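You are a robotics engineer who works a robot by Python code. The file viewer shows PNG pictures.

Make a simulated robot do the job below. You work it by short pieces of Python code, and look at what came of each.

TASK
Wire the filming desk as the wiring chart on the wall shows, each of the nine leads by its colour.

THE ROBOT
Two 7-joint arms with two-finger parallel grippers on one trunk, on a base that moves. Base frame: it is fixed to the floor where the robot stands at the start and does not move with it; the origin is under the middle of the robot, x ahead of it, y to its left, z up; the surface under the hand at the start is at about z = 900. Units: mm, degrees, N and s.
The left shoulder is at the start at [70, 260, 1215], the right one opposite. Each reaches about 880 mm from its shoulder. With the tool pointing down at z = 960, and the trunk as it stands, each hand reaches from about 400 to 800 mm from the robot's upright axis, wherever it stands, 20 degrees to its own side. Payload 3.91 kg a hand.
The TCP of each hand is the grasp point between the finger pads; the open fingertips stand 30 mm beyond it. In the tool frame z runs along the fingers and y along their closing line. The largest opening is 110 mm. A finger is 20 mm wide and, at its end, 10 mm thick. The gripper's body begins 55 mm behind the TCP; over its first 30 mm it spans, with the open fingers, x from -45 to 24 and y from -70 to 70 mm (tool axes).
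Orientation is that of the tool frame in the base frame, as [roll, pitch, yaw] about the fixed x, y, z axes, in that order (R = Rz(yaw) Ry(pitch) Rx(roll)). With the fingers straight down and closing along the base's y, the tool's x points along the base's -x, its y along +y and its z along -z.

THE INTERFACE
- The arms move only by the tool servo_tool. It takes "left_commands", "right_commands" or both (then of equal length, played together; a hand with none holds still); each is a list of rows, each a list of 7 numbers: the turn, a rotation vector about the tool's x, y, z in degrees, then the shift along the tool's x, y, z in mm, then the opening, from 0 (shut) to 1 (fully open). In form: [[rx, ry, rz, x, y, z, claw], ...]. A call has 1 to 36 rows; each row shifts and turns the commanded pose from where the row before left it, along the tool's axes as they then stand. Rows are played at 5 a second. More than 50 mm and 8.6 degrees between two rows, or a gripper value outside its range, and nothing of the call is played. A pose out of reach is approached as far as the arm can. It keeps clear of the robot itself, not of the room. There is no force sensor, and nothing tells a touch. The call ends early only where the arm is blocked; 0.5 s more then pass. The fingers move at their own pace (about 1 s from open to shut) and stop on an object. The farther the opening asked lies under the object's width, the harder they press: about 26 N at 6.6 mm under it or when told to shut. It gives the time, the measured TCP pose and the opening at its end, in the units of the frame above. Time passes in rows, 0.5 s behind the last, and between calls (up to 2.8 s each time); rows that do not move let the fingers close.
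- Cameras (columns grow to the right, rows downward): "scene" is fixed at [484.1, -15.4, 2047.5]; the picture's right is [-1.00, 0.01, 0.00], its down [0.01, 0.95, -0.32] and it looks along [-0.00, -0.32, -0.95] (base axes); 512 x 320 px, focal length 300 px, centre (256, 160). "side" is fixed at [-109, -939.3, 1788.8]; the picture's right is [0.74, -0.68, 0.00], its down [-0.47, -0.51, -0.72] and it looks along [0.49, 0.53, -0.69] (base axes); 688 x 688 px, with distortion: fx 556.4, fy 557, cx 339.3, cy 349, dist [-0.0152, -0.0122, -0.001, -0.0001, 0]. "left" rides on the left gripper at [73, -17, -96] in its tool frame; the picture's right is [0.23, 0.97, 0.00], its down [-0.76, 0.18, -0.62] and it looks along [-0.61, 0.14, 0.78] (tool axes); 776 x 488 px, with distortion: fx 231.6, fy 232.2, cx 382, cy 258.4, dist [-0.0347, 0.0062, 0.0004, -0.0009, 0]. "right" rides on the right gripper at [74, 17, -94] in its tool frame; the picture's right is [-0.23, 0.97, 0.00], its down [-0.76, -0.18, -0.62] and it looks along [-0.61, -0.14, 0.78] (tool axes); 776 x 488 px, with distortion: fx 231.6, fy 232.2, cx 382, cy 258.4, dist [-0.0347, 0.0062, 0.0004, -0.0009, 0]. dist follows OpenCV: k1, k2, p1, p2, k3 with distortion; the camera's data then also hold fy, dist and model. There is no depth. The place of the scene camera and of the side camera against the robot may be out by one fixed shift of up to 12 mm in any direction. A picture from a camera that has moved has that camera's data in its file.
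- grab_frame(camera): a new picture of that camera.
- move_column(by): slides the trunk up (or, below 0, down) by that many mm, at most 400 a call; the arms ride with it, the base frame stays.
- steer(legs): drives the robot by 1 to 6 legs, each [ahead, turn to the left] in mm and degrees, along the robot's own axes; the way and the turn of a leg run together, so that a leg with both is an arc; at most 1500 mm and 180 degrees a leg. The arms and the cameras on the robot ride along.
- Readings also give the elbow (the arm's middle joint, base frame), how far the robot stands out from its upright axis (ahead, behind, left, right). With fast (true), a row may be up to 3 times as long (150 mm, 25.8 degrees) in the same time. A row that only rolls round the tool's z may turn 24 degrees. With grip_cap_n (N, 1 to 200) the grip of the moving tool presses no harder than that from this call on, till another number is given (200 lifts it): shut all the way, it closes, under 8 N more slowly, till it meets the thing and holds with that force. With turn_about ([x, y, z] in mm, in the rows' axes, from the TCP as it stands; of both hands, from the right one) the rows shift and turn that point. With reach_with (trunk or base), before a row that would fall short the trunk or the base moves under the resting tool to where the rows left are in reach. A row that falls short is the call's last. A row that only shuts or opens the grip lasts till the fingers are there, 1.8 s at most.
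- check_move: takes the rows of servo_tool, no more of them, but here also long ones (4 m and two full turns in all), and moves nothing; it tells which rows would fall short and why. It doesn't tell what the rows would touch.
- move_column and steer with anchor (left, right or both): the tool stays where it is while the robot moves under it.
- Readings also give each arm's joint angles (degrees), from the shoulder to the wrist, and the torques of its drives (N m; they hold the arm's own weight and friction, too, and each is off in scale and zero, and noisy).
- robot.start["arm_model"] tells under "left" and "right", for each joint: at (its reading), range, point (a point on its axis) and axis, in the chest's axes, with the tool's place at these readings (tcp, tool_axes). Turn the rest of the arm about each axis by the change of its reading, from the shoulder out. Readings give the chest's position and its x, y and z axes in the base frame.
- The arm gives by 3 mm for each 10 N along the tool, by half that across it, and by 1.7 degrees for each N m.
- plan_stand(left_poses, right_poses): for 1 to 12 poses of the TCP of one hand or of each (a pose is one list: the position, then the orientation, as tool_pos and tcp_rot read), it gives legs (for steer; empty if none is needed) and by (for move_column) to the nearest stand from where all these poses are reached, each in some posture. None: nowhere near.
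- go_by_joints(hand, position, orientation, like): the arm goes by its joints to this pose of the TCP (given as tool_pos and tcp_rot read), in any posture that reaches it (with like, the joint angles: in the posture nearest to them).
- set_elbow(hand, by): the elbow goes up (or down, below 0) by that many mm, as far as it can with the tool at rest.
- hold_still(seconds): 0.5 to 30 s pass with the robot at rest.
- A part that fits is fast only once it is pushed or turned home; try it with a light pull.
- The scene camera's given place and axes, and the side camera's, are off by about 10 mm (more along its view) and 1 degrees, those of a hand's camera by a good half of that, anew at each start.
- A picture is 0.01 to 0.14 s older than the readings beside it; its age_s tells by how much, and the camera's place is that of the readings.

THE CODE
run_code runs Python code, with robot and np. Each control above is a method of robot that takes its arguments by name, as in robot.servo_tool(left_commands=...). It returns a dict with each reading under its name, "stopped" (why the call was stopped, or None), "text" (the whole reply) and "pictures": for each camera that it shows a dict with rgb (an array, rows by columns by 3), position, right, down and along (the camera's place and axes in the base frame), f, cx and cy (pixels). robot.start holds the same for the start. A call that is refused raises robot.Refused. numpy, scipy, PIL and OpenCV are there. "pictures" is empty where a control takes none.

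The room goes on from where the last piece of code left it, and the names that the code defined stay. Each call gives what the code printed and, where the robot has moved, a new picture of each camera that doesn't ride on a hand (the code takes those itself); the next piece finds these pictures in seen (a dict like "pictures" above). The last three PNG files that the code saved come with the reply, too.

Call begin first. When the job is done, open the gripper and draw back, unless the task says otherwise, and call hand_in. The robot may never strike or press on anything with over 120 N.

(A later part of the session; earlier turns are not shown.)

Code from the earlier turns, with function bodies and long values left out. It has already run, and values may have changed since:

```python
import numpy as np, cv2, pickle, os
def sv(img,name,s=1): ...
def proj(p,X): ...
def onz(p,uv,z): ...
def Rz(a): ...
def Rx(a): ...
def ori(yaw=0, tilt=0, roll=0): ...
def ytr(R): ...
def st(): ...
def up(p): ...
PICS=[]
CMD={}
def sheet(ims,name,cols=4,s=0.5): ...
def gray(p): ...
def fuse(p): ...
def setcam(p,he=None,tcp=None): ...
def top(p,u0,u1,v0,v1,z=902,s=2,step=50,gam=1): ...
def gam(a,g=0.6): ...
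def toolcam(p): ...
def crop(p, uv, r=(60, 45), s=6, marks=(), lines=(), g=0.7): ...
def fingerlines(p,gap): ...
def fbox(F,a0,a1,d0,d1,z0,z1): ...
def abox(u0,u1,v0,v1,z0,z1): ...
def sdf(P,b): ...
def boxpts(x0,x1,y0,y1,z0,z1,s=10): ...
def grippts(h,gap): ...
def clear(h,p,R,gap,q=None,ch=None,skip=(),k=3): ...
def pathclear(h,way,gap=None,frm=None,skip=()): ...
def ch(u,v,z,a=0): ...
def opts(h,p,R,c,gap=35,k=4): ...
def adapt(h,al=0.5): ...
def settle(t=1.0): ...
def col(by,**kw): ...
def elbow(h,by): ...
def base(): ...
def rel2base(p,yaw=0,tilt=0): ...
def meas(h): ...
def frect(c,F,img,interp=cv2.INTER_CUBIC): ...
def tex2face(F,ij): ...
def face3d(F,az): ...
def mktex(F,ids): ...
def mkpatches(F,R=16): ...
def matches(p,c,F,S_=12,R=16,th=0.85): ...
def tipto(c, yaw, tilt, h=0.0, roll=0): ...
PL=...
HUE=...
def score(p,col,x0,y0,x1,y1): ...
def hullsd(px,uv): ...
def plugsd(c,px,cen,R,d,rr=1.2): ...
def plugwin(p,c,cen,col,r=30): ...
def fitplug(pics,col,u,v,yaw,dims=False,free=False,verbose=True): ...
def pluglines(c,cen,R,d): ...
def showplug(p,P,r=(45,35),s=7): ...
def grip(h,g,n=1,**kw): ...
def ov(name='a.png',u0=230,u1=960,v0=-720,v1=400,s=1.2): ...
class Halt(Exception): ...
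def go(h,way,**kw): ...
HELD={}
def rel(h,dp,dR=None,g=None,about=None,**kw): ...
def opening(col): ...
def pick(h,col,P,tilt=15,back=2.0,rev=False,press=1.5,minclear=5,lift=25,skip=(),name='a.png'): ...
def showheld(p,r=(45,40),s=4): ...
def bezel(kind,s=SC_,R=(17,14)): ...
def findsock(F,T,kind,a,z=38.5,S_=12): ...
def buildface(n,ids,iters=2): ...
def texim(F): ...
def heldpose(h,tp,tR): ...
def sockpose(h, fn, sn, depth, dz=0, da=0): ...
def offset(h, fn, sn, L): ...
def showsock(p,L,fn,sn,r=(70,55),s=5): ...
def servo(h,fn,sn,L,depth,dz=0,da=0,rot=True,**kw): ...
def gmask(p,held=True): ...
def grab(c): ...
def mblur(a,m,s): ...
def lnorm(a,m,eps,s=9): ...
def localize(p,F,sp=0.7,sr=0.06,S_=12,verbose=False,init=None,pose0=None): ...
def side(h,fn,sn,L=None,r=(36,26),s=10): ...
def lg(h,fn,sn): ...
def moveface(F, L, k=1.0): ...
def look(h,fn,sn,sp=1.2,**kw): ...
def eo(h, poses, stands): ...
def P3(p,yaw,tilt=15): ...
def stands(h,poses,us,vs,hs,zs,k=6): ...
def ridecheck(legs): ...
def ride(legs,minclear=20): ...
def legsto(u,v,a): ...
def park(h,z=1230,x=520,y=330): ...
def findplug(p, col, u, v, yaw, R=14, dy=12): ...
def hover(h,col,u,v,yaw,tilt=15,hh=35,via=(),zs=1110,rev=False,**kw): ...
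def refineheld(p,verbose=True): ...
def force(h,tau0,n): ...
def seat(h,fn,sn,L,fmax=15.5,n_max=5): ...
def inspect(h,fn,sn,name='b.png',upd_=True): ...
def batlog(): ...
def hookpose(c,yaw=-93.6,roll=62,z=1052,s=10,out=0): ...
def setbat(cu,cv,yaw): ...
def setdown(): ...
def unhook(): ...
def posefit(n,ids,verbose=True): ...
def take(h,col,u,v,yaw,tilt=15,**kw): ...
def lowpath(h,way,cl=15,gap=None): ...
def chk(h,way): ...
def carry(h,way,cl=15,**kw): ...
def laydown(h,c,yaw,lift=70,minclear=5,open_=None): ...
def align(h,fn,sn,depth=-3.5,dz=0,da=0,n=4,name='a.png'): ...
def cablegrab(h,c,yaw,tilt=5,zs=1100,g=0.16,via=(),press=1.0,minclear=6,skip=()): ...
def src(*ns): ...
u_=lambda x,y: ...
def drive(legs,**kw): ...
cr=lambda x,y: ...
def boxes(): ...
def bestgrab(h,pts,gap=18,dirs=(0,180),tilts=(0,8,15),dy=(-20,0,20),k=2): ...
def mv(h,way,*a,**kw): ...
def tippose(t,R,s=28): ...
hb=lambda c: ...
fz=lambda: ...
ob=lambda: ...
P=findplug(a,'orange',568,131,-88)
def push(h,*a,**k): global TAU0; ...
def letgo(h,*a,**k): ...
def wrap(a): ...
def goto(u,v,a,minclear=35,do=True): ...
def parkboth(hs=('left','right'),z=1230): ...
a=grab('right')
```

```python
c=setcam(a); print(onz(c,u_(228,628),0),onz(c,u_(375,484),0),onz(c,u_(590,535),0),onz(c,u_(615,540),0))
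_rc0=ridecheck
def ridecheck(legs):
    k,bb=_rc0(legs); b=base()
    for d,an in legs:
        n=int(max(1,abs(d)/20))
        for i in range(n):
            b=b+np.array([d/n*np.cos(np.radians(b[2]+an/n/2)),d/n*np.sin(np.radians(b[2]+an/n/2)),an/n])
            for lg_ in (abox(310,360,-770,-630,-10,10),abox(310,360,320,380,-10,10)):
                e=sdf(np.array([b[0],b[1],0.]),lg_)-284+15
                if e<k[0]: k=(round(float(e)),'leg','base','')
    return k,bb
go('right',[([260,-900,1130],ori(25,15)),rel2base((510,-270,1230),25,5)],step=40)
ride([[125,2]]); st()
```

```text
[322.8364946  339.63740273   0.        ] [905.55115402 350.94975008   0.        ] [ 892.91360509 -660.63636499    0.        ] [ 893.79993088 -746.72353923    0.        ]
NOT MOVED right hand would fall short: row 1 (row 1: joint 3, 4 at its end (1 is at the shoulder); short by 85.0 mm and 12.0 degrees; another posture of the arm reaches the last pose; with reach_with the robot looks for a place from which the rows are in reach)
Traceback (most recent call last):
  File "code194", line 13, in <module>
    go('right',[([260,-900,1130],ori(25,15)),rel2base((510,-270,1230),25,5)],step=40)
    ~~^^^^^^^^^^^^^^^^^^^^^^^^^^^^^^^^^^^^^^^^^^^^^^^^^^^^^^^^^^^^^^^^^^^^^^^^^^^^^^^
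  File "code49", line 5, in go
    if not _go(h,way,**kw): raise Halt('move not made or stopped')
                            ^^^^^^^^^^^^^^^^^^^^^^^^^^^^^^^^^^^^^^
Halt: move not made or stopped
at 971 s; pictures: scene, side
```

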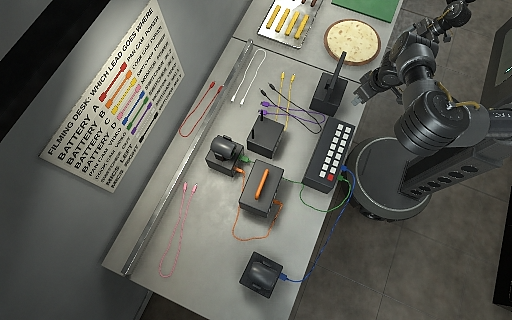

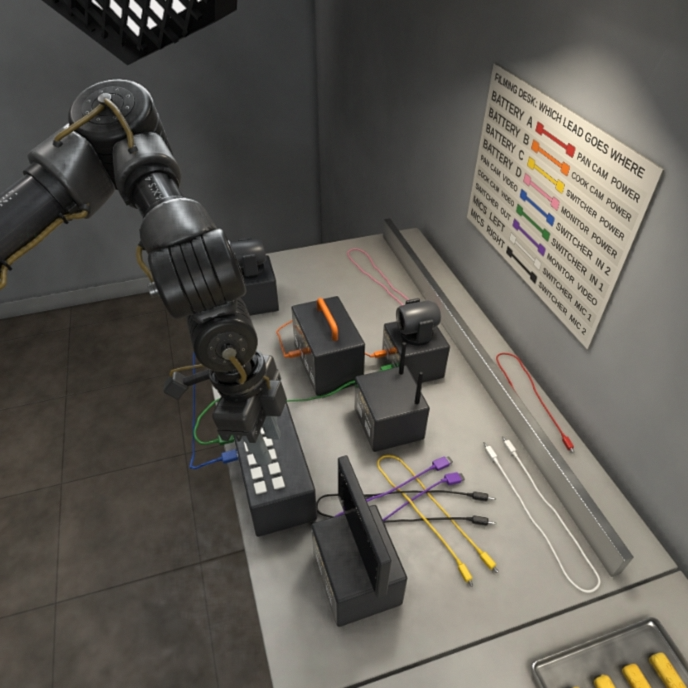

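```python
go('right',[([260,-890,1040],ori(28,22)),([340,-900,1130],ori(25,10)),rel2base((510,-270,1230),25,5)],step=40)
parkboth(('left',))
ride([[125,2]]); st()
ids=[]
for p,yw,tl in [((640,-440,1150),-60,5),((690,-470,1010),-100,0),((685,-490,975),-117,-10),((690,-480,975),-30,15)]:
    go('left',[(p,ori(yw,tl),0.6)],step=25,minclear=8); ids.append(grab('left')['id'])
P=fitplug([PICS[i] for i in ids[1:]],'black',695,-481,-27,dims=True)
sheet([showplug(PICS[i],P,(48,36),8) for i in ids],'a.png',2,0.8)
```

```text
right at [ 371.2 -931.5 1231.9] err [ 2.1 -1.1  1.9] [0.3 0.  0. ] gap 110.0
base [ -14. -653.] 1.4 None
left [ 491.5 -371.9 1229.2] ytr [-24.1   4.8   0.1] gap 33.4 q [119.8, 37.7, -116.0, 111.0, -71.6, 15.7, 136.1] elb [ 326. -177. 1538.]
right [ 502.4 -912.7 1230.6] ytr [26.2  4.9  0.3] gap 110.0 q [120.0, 37.6, -115.9, 111.4, -71.5, 16.0, 137.3] elb [  346. -1114.  1543.]
base [ -14. -653.] 1.4 chest z 1392.6 t 979.7 None
left at [ 638.7 -439.6 1151.3] err [-1.3  0.4  1.3] [-0.   0.  -0.1] gap 66.6
NOT MOVED left hand would fall short: row 1 (row 1: joint 3 at its end (1 is at the shoulder); short by 22.0 mm and 5.0 degrees; another posture of the arm reaches the last pose; with reach_with the robot looks for a place from which the rows are in reach)
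Traceback (most recent call last):
  File "code195", line 6, in <module>
    go('left',[(p,ori(yw,tl),0.6)],step=25,minclear=8); ids.append(grab('left')['id'])
    ~~^^^^^^^^^^^^^^^^^^^^^^^^^^^^^^^^^^^^^^^^^^^^^^^^
  File "code49", line 5, in go
    if not _go(h,way,**kw): raise Halt('move not made or stopped')
                            ^^^^^^^^^^^^^^^^^^^^^^^^^^^^^^^^^^^^^^
Halt: move not made or stopped
at 982 s; pictures: scene, side
```

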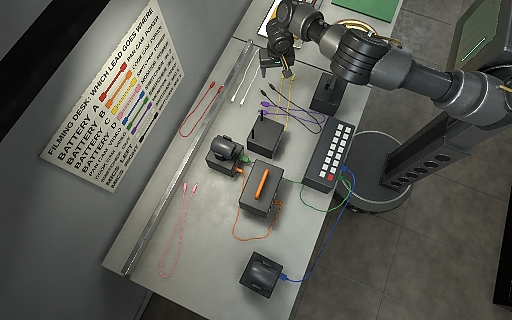

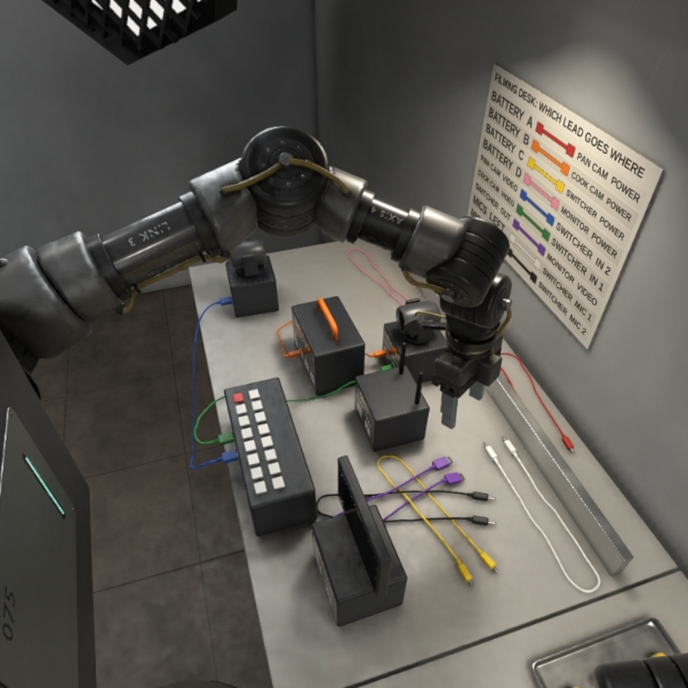

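```python
go('left',[((640,-440,1200),ori(-50,5))],step=30,quiet=True); col(-50); st()
for p,yw,tl in [((675,-470,1010),-80,5),((680,-485,975),-85,0),((690,-480,975),-30,15)]:
    try: go('left',[(p,ori(yw,tl),0.6)],step=25,minclear=8); ids.append(grab('left')['id'])
    except Halt: pass
P=fitplug([PICS[i] for i in ids[1:]],'black',695,-481,-27,dims=True)
sheet([showplug(PICS[i],P,(48,36),8) for i in ids],'a.png',2,0.8)
```

```text
col 1344.0 None
left [ 639.1 -439.5 1150.8] ytr [-50.1   5.   -0.3] gap 66.6 q [110.2, 13.8, -124.3, 65.6, -65.4, 29.9, 92.3] elb [ 404. -319. 1455.]
right [ 501.7 -912.5 1181.9] ytr [26.1  4.8  0.3] gap 110.0 q [120.0, 37.7, -116.0, 111.5, -71.4, 15.9, 137.3] elb [  349. -1117.  1490.]
base [ -14. -653.] 1.4 chest z 1344.0 t 985.6 None
left at [ 675.2 -469.4 1010.5] err [0.2 0.6 0.5] [ 0.3 -0.1  0.3] gap 66.6
NOT MOVED left hand would fall short: row 1 (row 1: joint 3 at its end (1 is at the shoulder); short by 4.0 mm and 1.0 degrees; another posture of the arm reaches the last pose; with reach_with the robot looks for a place from which the rows are in reach)
left at [ 692.  -478.4  975.2] err [2.  1.6 0.2] [-0.1 -0.   0.2] gap 66.6
black plug [ 691.96 -481.48  -27.96   35.28   11.19    9.84] rms 0.34 n 1373
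at 989 s; pictures: scene, side, a.png
```

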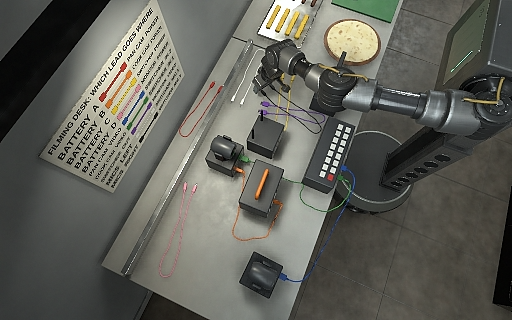

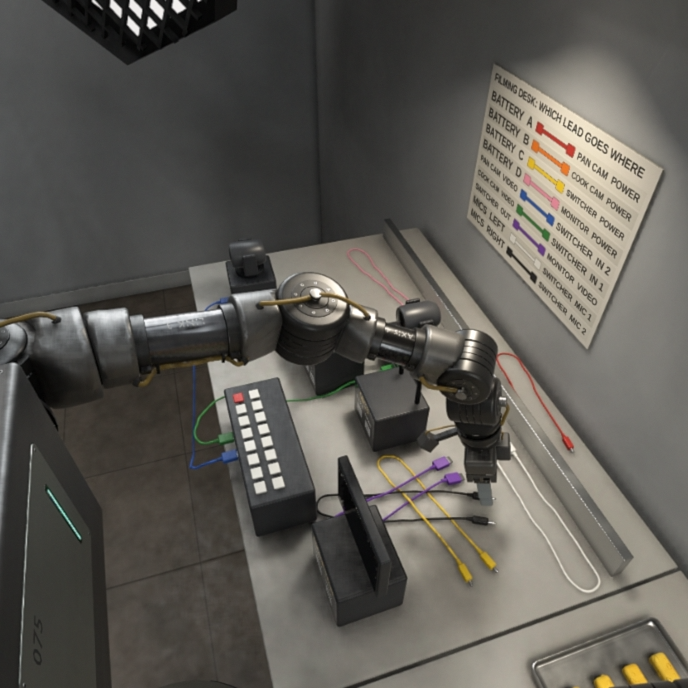

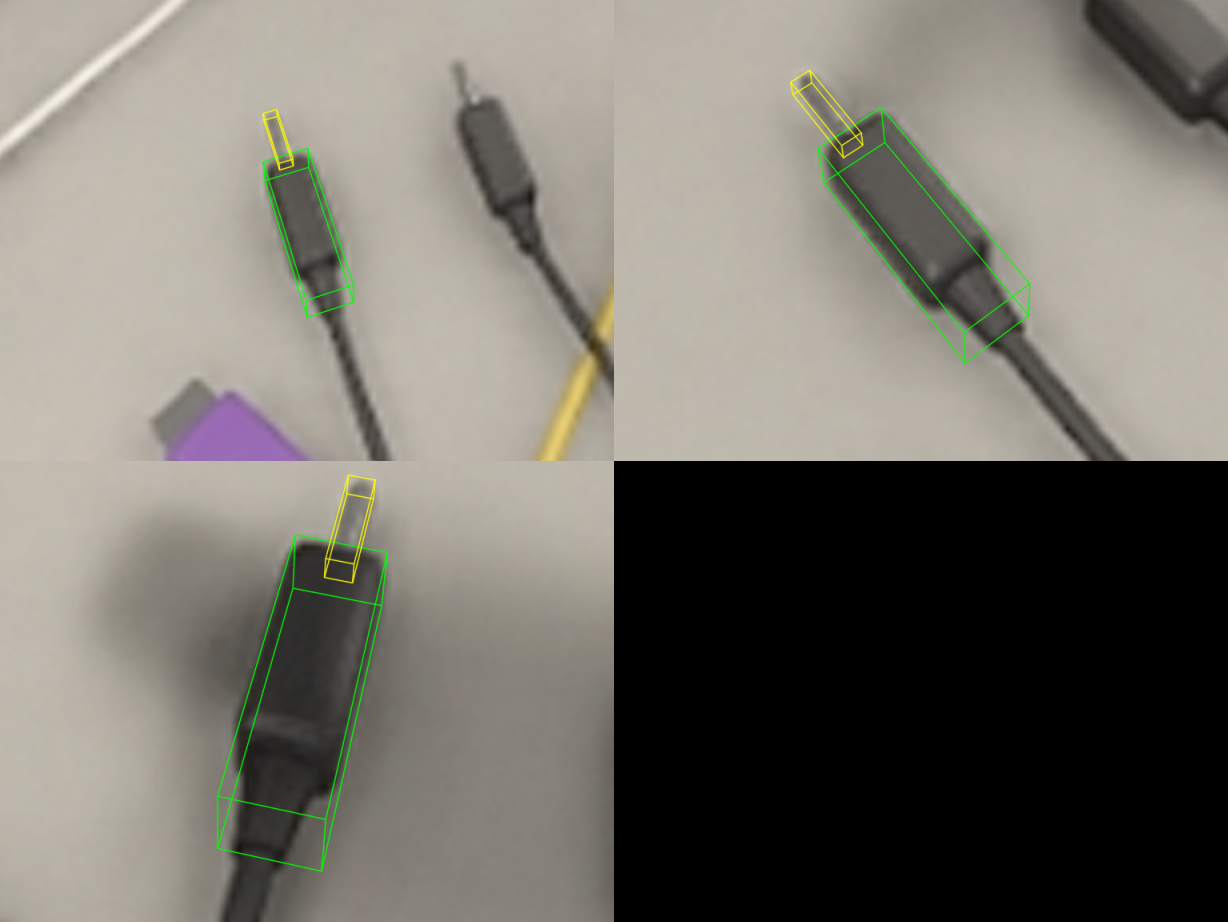

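```python
_score0=score
def score(p,col,x0,y0,x1,y1):
    if col in HUE: return _score0(p,col,x0,y0,x1,y1)
    key='sc'+col
    if key not in p:
        g=cv2.GaussianBlur(gray(p).astype(np.float32),(0,0),0.6); rgb=p['rgb'].astype(np.float32); sat=(rgb.max(-1)-rgb.min(-1))/(rgb.max(-1)+10)
        zc=setcam(p)['position'][2]-905; k=int(np.clip(232/zc*24,13,45))|1; K=cv2.getStructuringElement(cv2.MORPH_ELLIPSE,(k,k))
        if col=='black': bg=cv2.morphologyEx(g,cv2.MORPH_CLOSE,K); s=np.clip((0.70-g/(bg+1))/0.24,0,1)*(sat<0.35)
        else: bg=cv2.morphologyEx(g,cv2.MORPH_OPEN,K); s=np.clip((g/(bg+1)-1.06)/0.16,0,1)*(sat<0.3)
        p[key]=s
    return p[key][y0:y1,x0:x1]
def plugsd(c,px,cen,R,d,rr=1.2):
    s=np.array([[i,j,k] for i in(-1,1) for j in(-1,1) for k in(-1,1)],float)
    k=c['f']/np.dot(cen-c['position'],c['along'])
    b=hullsd(px,proj(c,cen+(s*(np.array([d['L'],d['W'],d['H']])/2-rr))@R.T))-rr*k
    an=np.linspace(0,2*np.pi,8,endpoint=False); ring=lambda x,r:np.c_[np.full(8,x),r*np.cos(an),r*np.sin(an)]
    t=hullsd(px,proj(c,cen+np.r_[ring(-d['L']/2,4.0),ring(-d['L']/2-10.5,2.8)]@R.T))
    return b,t
PL['jack'].update(L=26.,W=10.5,H=10.5,pin=12.); PL['pow'].update(L=26.5,W=12.,H=12.)
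b_=PICS[ids[0]]; P=fitplug([PICS[i] for i in ids],'black',695,-482,-28,dims=True)
for i in ids: fitplug([PICS[i]],'black',695,-482,-28)
rid=[p['id'] for p in PICS if p['cam']=='right' and abs(p['t']-950.7)<0.2]; print(rid)
P2=fitplug([PICS[rid[-1]],PICS[ids[0]]],'white',761,-398,90,dims=True)
sheet([showplug(PICS[i],P,(48,36),8) for i in ids[1:]]+[showplug(PICS[i],P2,(24,18),16) for i in (rid[-1],ids[0])],'a.png',2,0.8)
```

```text
black plug [ 694.42 -482.59  -28.3    28.83   11.23   10.65] rms 0.28 n 1643
black plug [ 694.75 -482.66  -28.5 ] rms 0.18 n 304
black plug [ 694.91 -482.86  -28.26] rms 0.24 n 506
black plug [ 693.9  -482.45  -28.74] rms 0.38 n 626
[428]
white plug [ 759.57 -403.77   90.     27.79    0.62   17.13] rms 0.27 n 596
at 989 s; pictures: a.png
```

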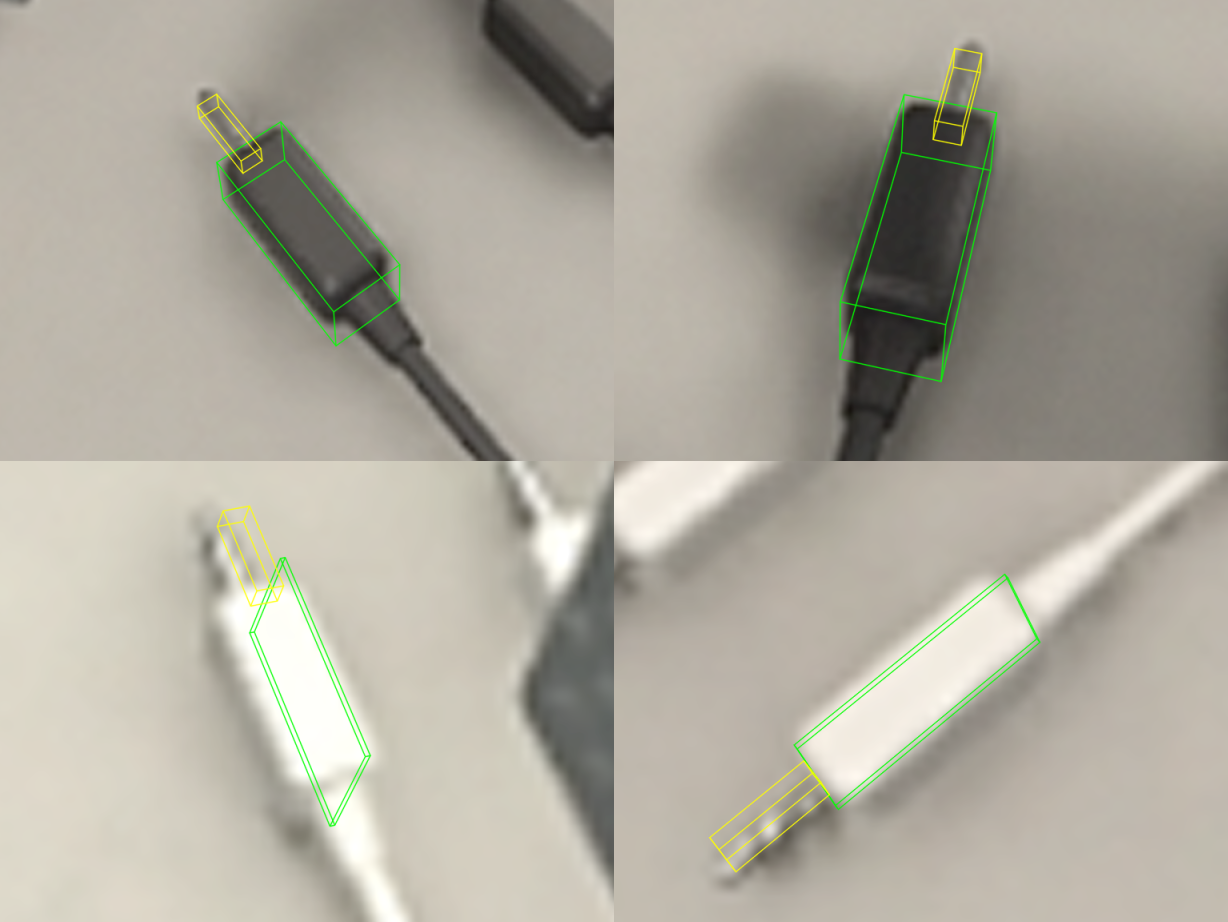

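```python
PL['jack'].update(L=26.,W=11.,H=11.,pin=14.)
def pick(h,col,P,tilt=15,back=2.0,rev=False,press=1.5,minclear=5,lift=25,skip=(),name='a.png'):
    ims=[]; thr=0.35 if col in HUE else 0.46
    for hh in (16,-press):
        a=grab(h); P2=fitplug([a],col,*P['c'][:2],P['yaw']); ims.append(showplug(a,P2,(45,40),4))
        if not(P2['rms']<thr) or np.linalg.norm(P2['c']-P['c'])>(9 if col in HUE else 3.5) or abs(P2['yaw']-P['yaw'])>4:
            if hh==16 or col in HUE: sheet(ims,name,4,1); raise Halt('poor fit')
            P2=P; print('kept the earlier fit')
        P=P2; fp,fR=fuse(a); p,R=tipto(P['c'][:2]-P['R'][:2,0]*back,P['yaw']+(180 if rev else 0),tilt,max(hh,0)); p[2]+=min(hh,0)
        p[:2]=tipto(P['c'][:2]-P['R'][:2,0]*back,P['yaw']+(180 if rev else 0),tilt,0)[0][:2]
        e=CMD[h][0]-fp; CMD[h]=(CMD[h][0]-[0,0,0.4*e[2]],CMD[h][1])
        go(h,(p+[e[0],e[1],0],R,opening(col)),minclear=minclear,step=8,al=0,quiet=True,skip=skip)
    gap=grip(h,0); b=grab(h)
    d=P['d']; p,R=tipto(P['c'][:2]-P['R'][:2,0]*back,P['yaw']+(180 if rev else 0),tilt,0); fR=fuse(b)[1]
    t=R.T@(P['c']-p); t[1]=0
    pitch=ytr(fR)[1]; Rp=ori(0,pitch).T@Rz(180 if rev else 0)
    HELD[h]=dict(col=col,c=t,R=Rp,d=d,tilt=pitch)
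    print('gap',gap,'TCP z',np.round(fuse(b)[0][2],1),'expected',round(p[2],1),'pitch',round(pitch,2))
    ims.append(showheld(b)); rel(h,[0,0,lift],step=10); c=grab(h); ims.append(showheld(c)); sheet(ims,name,4,1)
    return b,c
b,c=take('left','black',695,-482.7,-28.4,tilt=15,zs=CMD['left'][0][2],lift=12)
```

```text
left at [ 688.4 -480.7  966.6] err [-0.7 -1.2  0. ] [-0.2 -0.1  0.1] gap 22.2
black plug [ 694.31 -482.5   -28.64] rms 0.26 n 630
black plug [ 694.32 -482.5   -28.64] rms 0.26 n 629
black plug [ 692.07 -480.31  -28.56] rms 0.41 n 654
gap 10.6 TCP z 931.3 expected 931.6 pitch 15.44
at 994 s; pictures: scene, side, a.png
```

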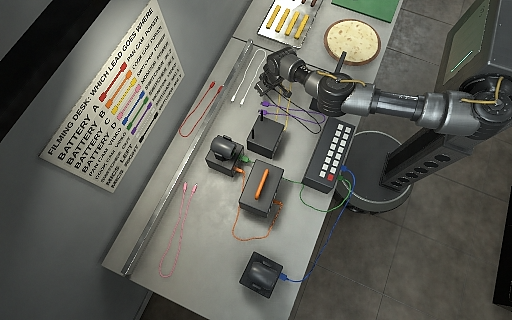

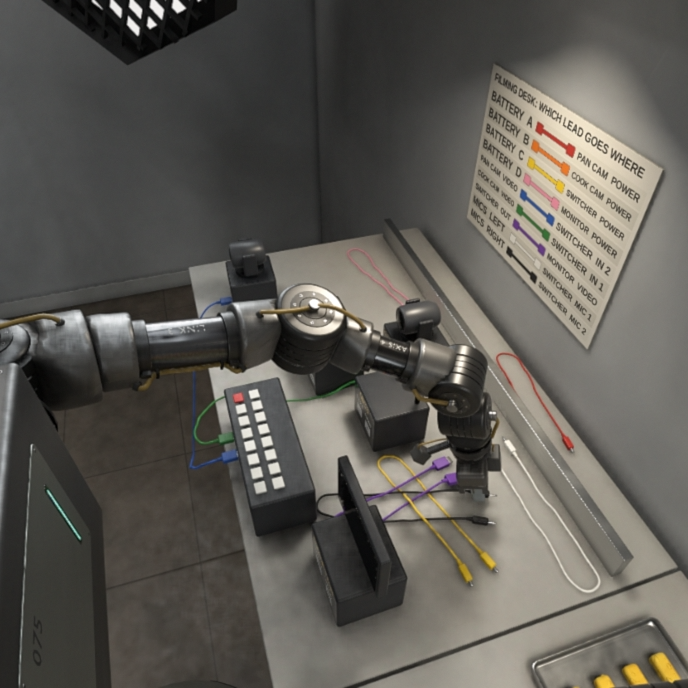

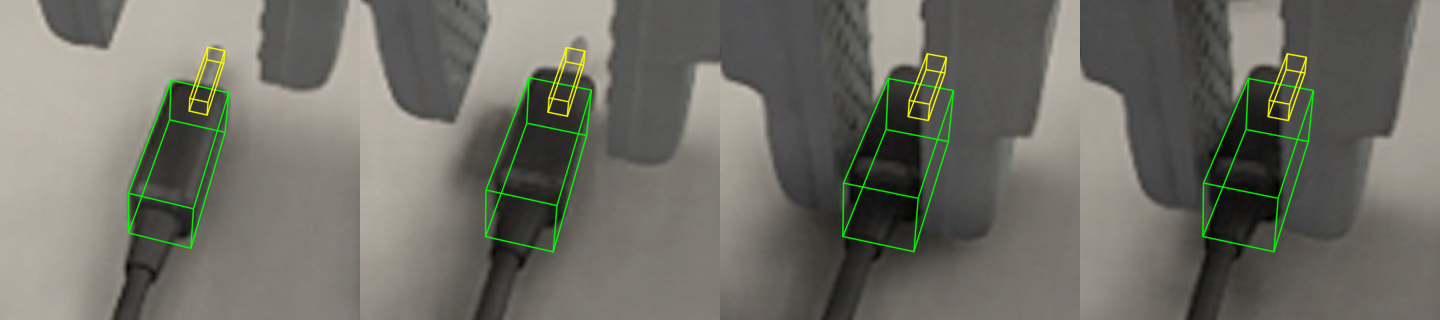

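```python
PL['jack'].update(W=11.6,H=11.6); H=HELD['left']; H['d']=dict(PL['jack']); c0=H['c'].copy(); ims=[]
a=grab('left')
for al in (2.2,3.2,4.2):
    H['c']=c0+H['R']@[al,0,0.3]; t=toolcam(a); ims.append(crop(a,proj(t,H['c']),(24,30),10,g=0.45,lines=[l for l in pluglines(t,H['c'],H['R'],H['d'])]))
H['c']=c0+H['R']@[3.2,0,0.3]; sheet(ims,'a.png',3,1)
```

```text
at 994 s; pictures: a.png
```

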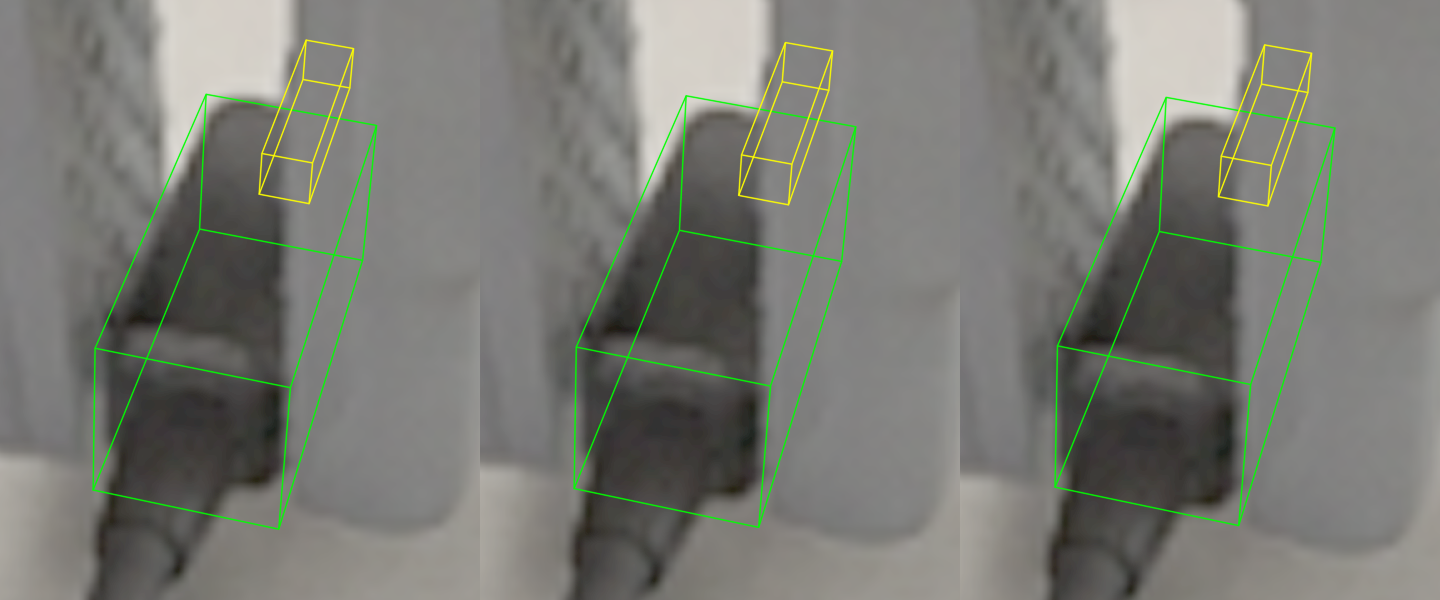

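```python
H['c']=c0+H['R']@[4.0,0,0.3]
go('left',[([705,-460,950],ori(-20,15)),([718,-410,965],ori(-5,15)),([722,-385,985],ori(5,15))],step=8,minclear=8,al=0); settle(.7); a=grab('left')
sv(up(a),'a.png',1.2); sv(crop(grab('side'),(420,490),(120,100),4)[::-1,::-1].copy(),'b.png')
```

```text
left at [ 722.3 -384.7  985.1] err [0.3 0.3 0.1] [-0.1  0.1 -0.2] gap 10.5
at 998 s; pictures: scene, side, a.png, b.png
```

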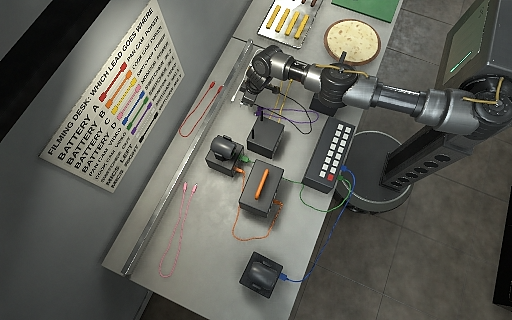

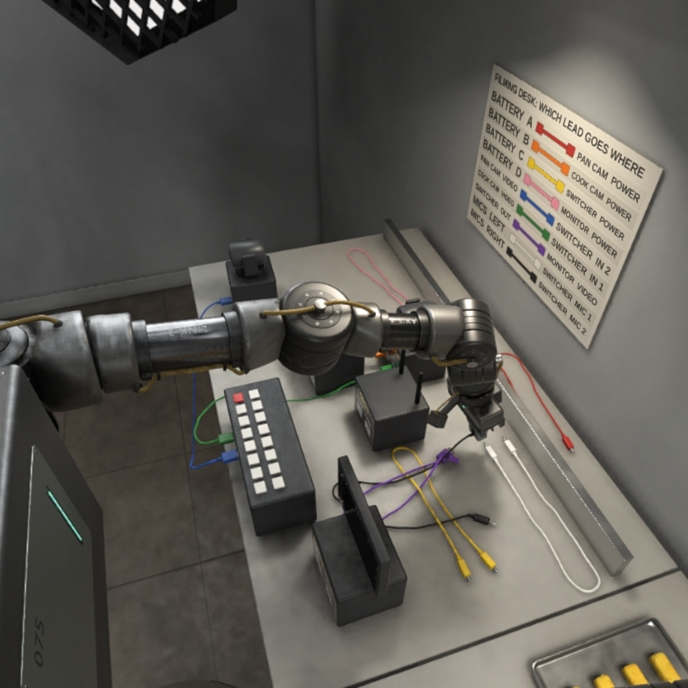

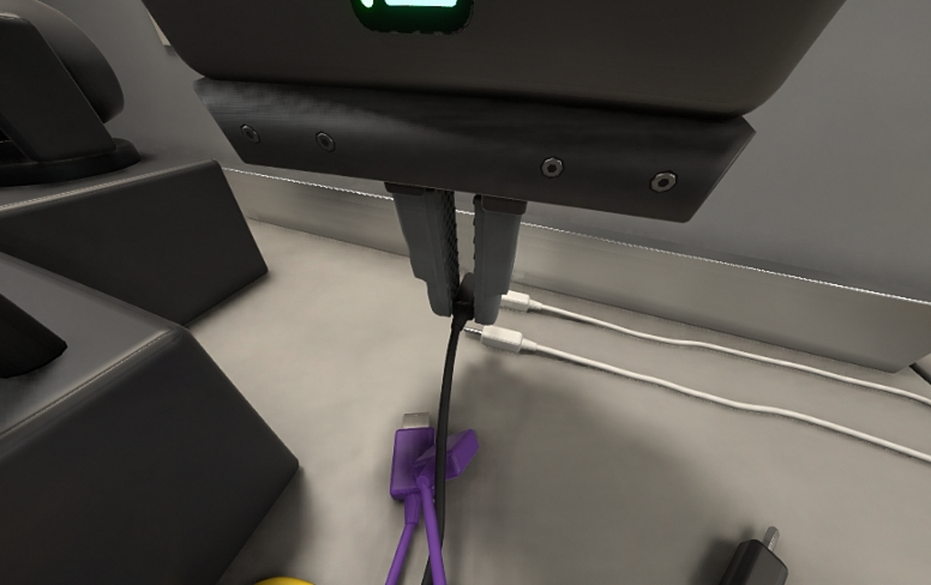

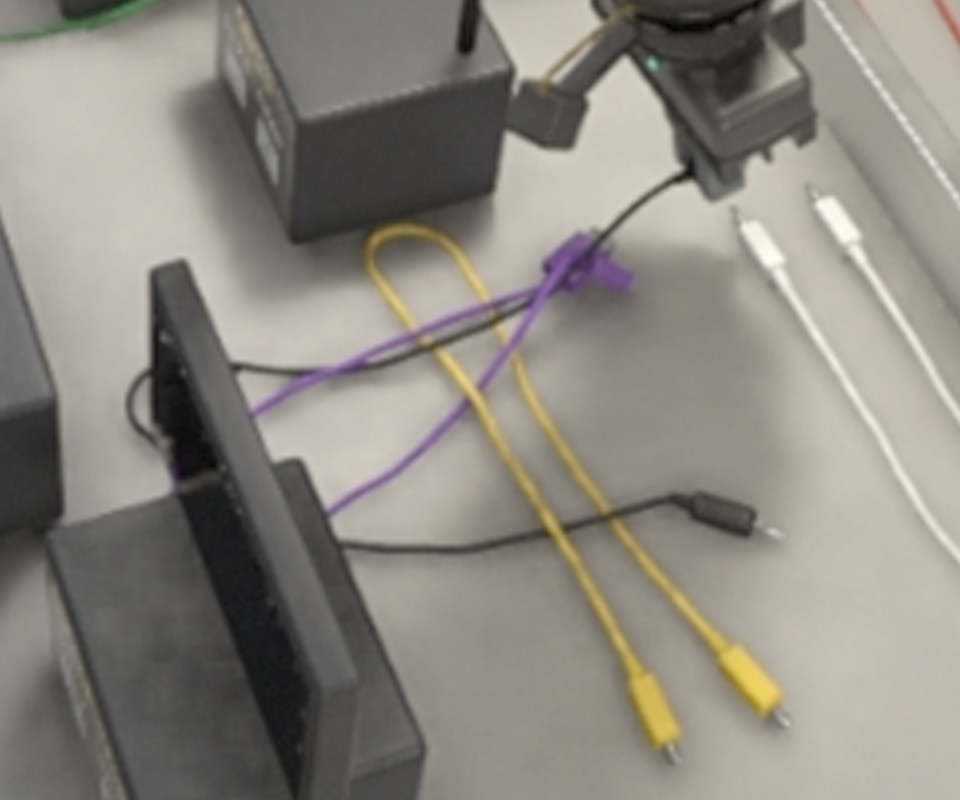

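```python
go('left',[([735,-380,1020],ori(5,15)),([735,-370,1060],ori(5,15)),([735,-320,1075],ori(10,15))],step=10,minclear=8,al=0); settle(.7); a=grab('left')
sv(up(a),'a.png',1.2); sv(crop(grab('side'),(420,470),(120,100),4)[::-1,::-1].copy(),'b.png')
```

```text
left at [ 734.5 -319.  1074. ] err [-0.5  1.  -1. ] [-0.1  0.1 -0.3] gap 10.5
at 1002 s; pictures: scene, side, a.png, b.png
```

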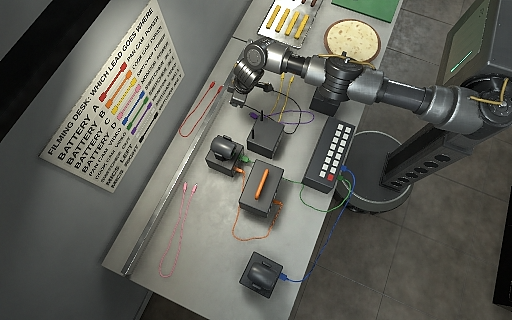

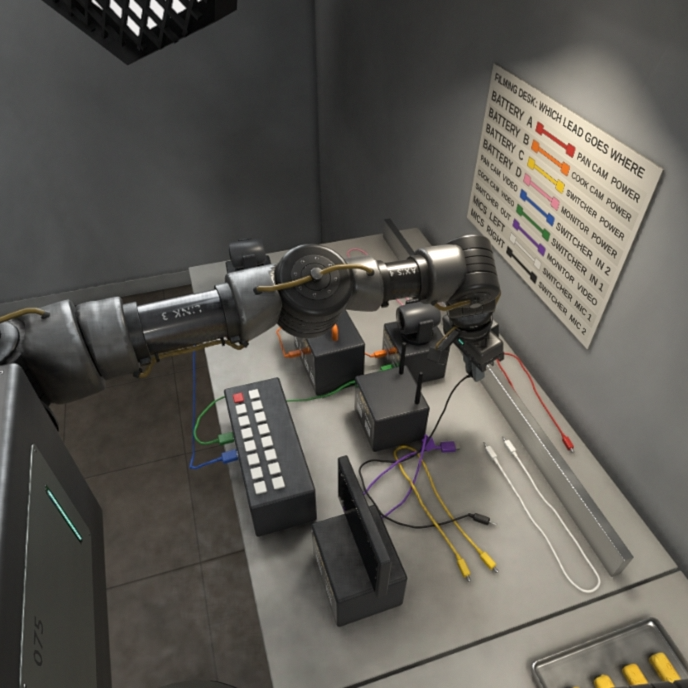

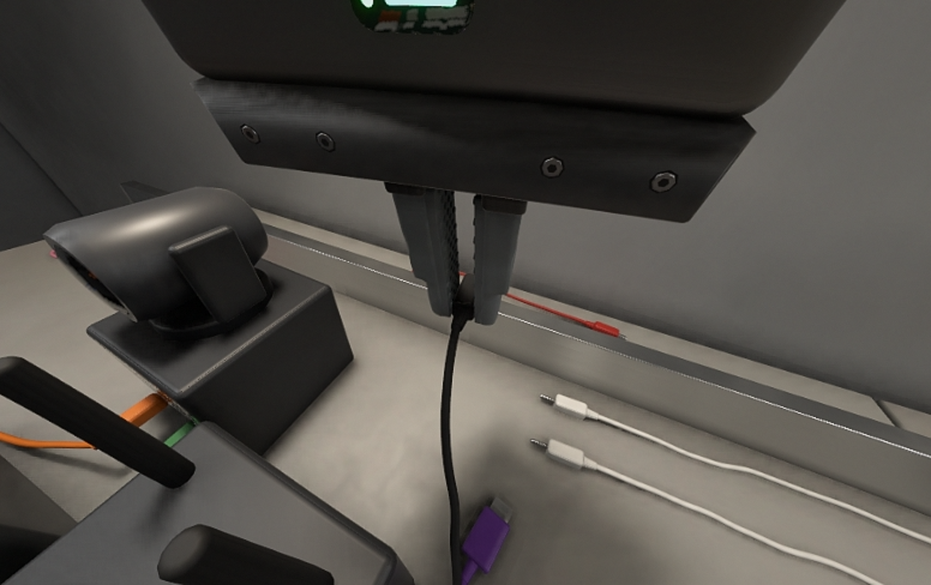

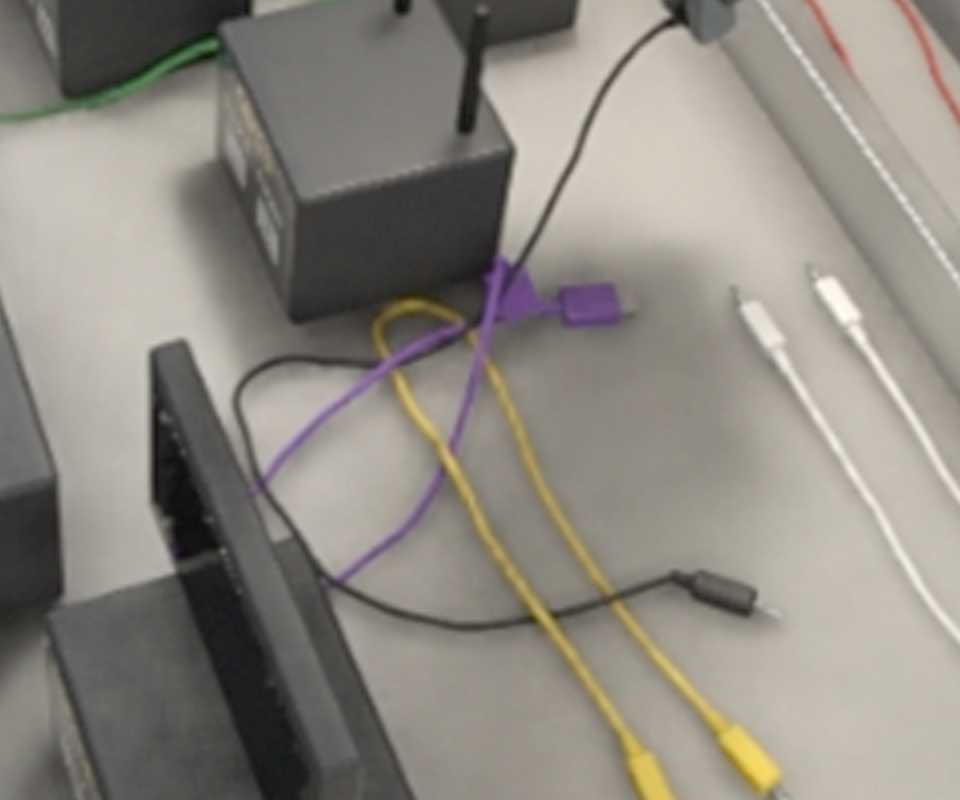

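```python
go('left',[([735,-380,1065],ori(0,15)),([730,-440,1030],ori(-15,15)),([722,-490,985],ori(-30,15))],step=10,minclear=8,al=0)
laydown('left',(725,-505),-35,lift=50)
go('left',[([620,-440,1160],ori(-20,5),1.0),([580,-420,1110],ori(-10,-3))],step=30,minclear=8); a=grab('left')
sv(top(a,380,790,-640,-280,s=2.4),'a.png')
```

```text
left at [ 721.6 -490.5  984.8] err [-0.4 -0.5 -0.2] [0.1 0.  0.2] gap 10.5
left at [ 718.1 -500.5  933.1] err [-1.1  0.4  0.5] [ 0.2 -0.  -0. ] gap 10.5
left at [ 579.6 -419.5 1110.1] err [-0.4  0.5  0.1] [ 0.3 -0.2 -0. ] gap 110.0
at 1013 s; pictures: scene, side, a.png
```

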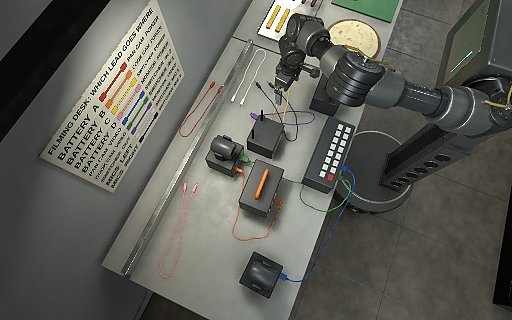

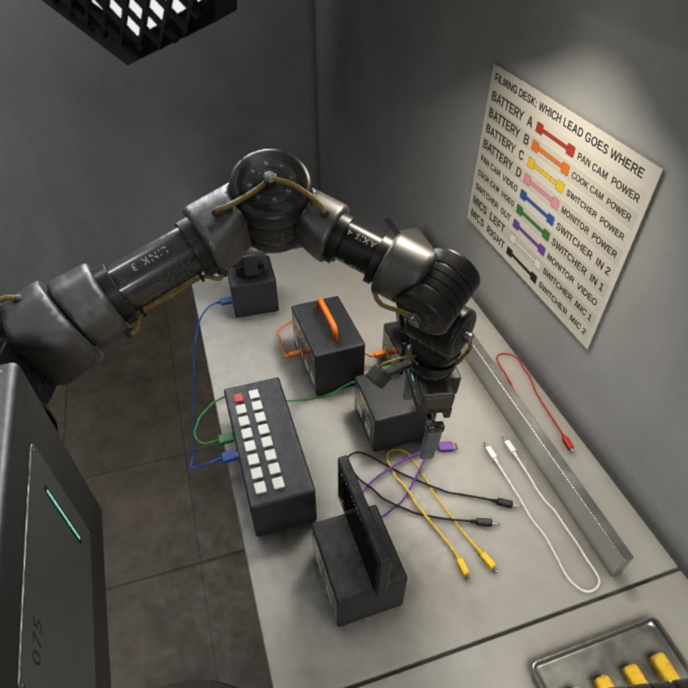

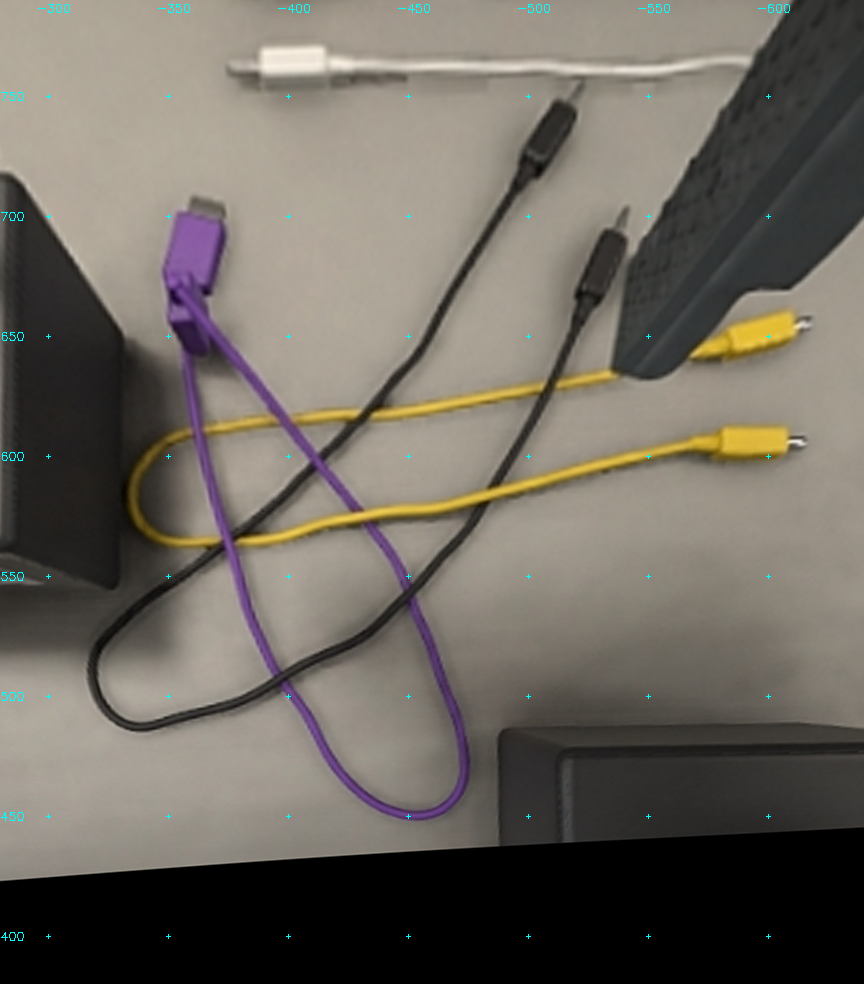

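```python
bestgrab('left',[(491,-365),(487,-340),(492,-327),(503,-319),(516,-319),(530,-330)],dirs=(0,-180),tilts=(-15,-8,0,8,15),k=3)
```

```text
[ 487. -340.] 88 [((7, 'sw', 'body'), -112, -8), ((7, 'mic', 'body'), 88, 15), ((7, 'mic', 'body'), -92, -15)]
[ 492. -327.] 53 [((20, 'sw', 'body'), -147, -8), ((12, 'sw', 'body'), -127, -8), ((9, 'sw', 'bump'), -147, -15)]
[ 503. -319.] 18 [((27, 'mic', 'camera'), -182, -15), ((21, 'sw', 'bump'), -162, -15), ((20, 'mic', 'camera'), -182, -8)]
[ 516. -319.] -22 [((16, 'mic', 'finger'), -182, -15), ((10, 'mic', 'body'), -182, -8), ((-1, 'mic', 'body'), -182, 0)]
at 1013 s; pictures: none, as the robot has not moved
```

```python
ims=cablegrab('left',(492,-327),-147,tilt=-8,zs=1090,g=0.2,via=[([540,-380,1150],ori(-90,-5),0.3)])
sheet(ims,'b.png',3,1); ims=[]
sidec=lambda uv=(400,460),r=(130,110),s=2.3:crop(grab('side'),uv,r,s)[::-1,::-1].copy()
R=CMD['left'][1]
for p in ([485,-318,965],[455,-260,1030],[440,-225,1100]):
    go('left',[(p,R)],step=9,minclear=7,al=0,quiet=True); settle(.5); ims.append(sidec())
sheet(ims[1:],'a.png',2,1)
```

```text
left at [ 490.6 -328.5  957.5] err [1.6 0.4 1.4] [-0.1  0.1 -0.1] gap 22.5
gap 3.1
at 1028 s; pictures: scene, side, b.png, a.png
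```

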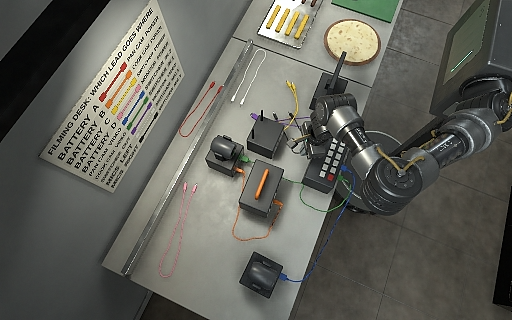

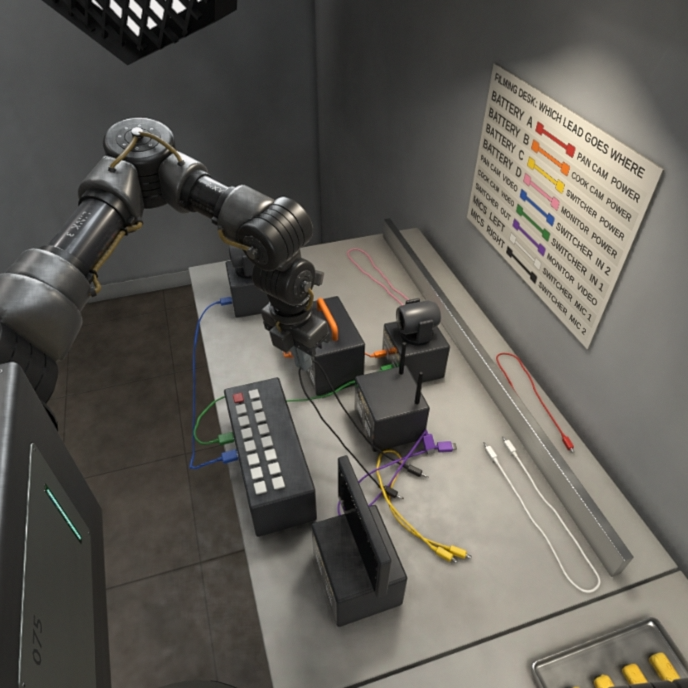

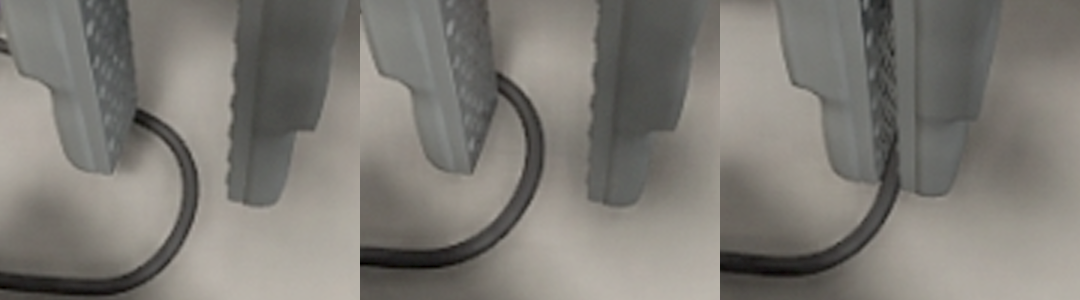

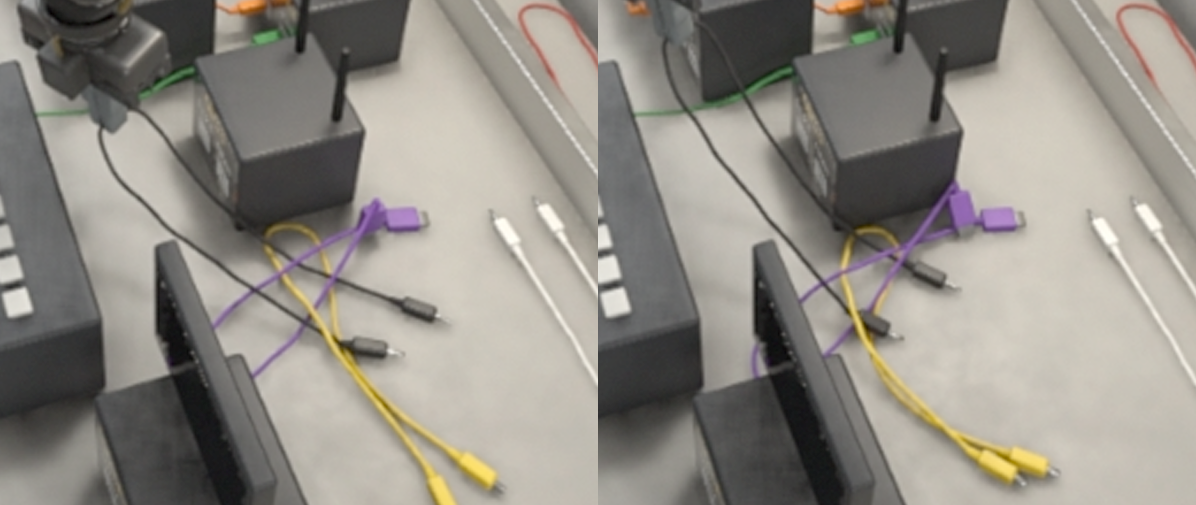

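```python
ims=[]
for p in ([445,-235,1170],[465,-280,1240],[490,-340,1300]):
    go('left',[(p,R)],step=10,minclear=7,al=0,quiet=True); settle(1); ims.append(sidec((390,440),(130,120),2.2))
sheet(ims,'a.png',2,1)
```

```text
at 1039 s; pictures: scene, side, a.png
```

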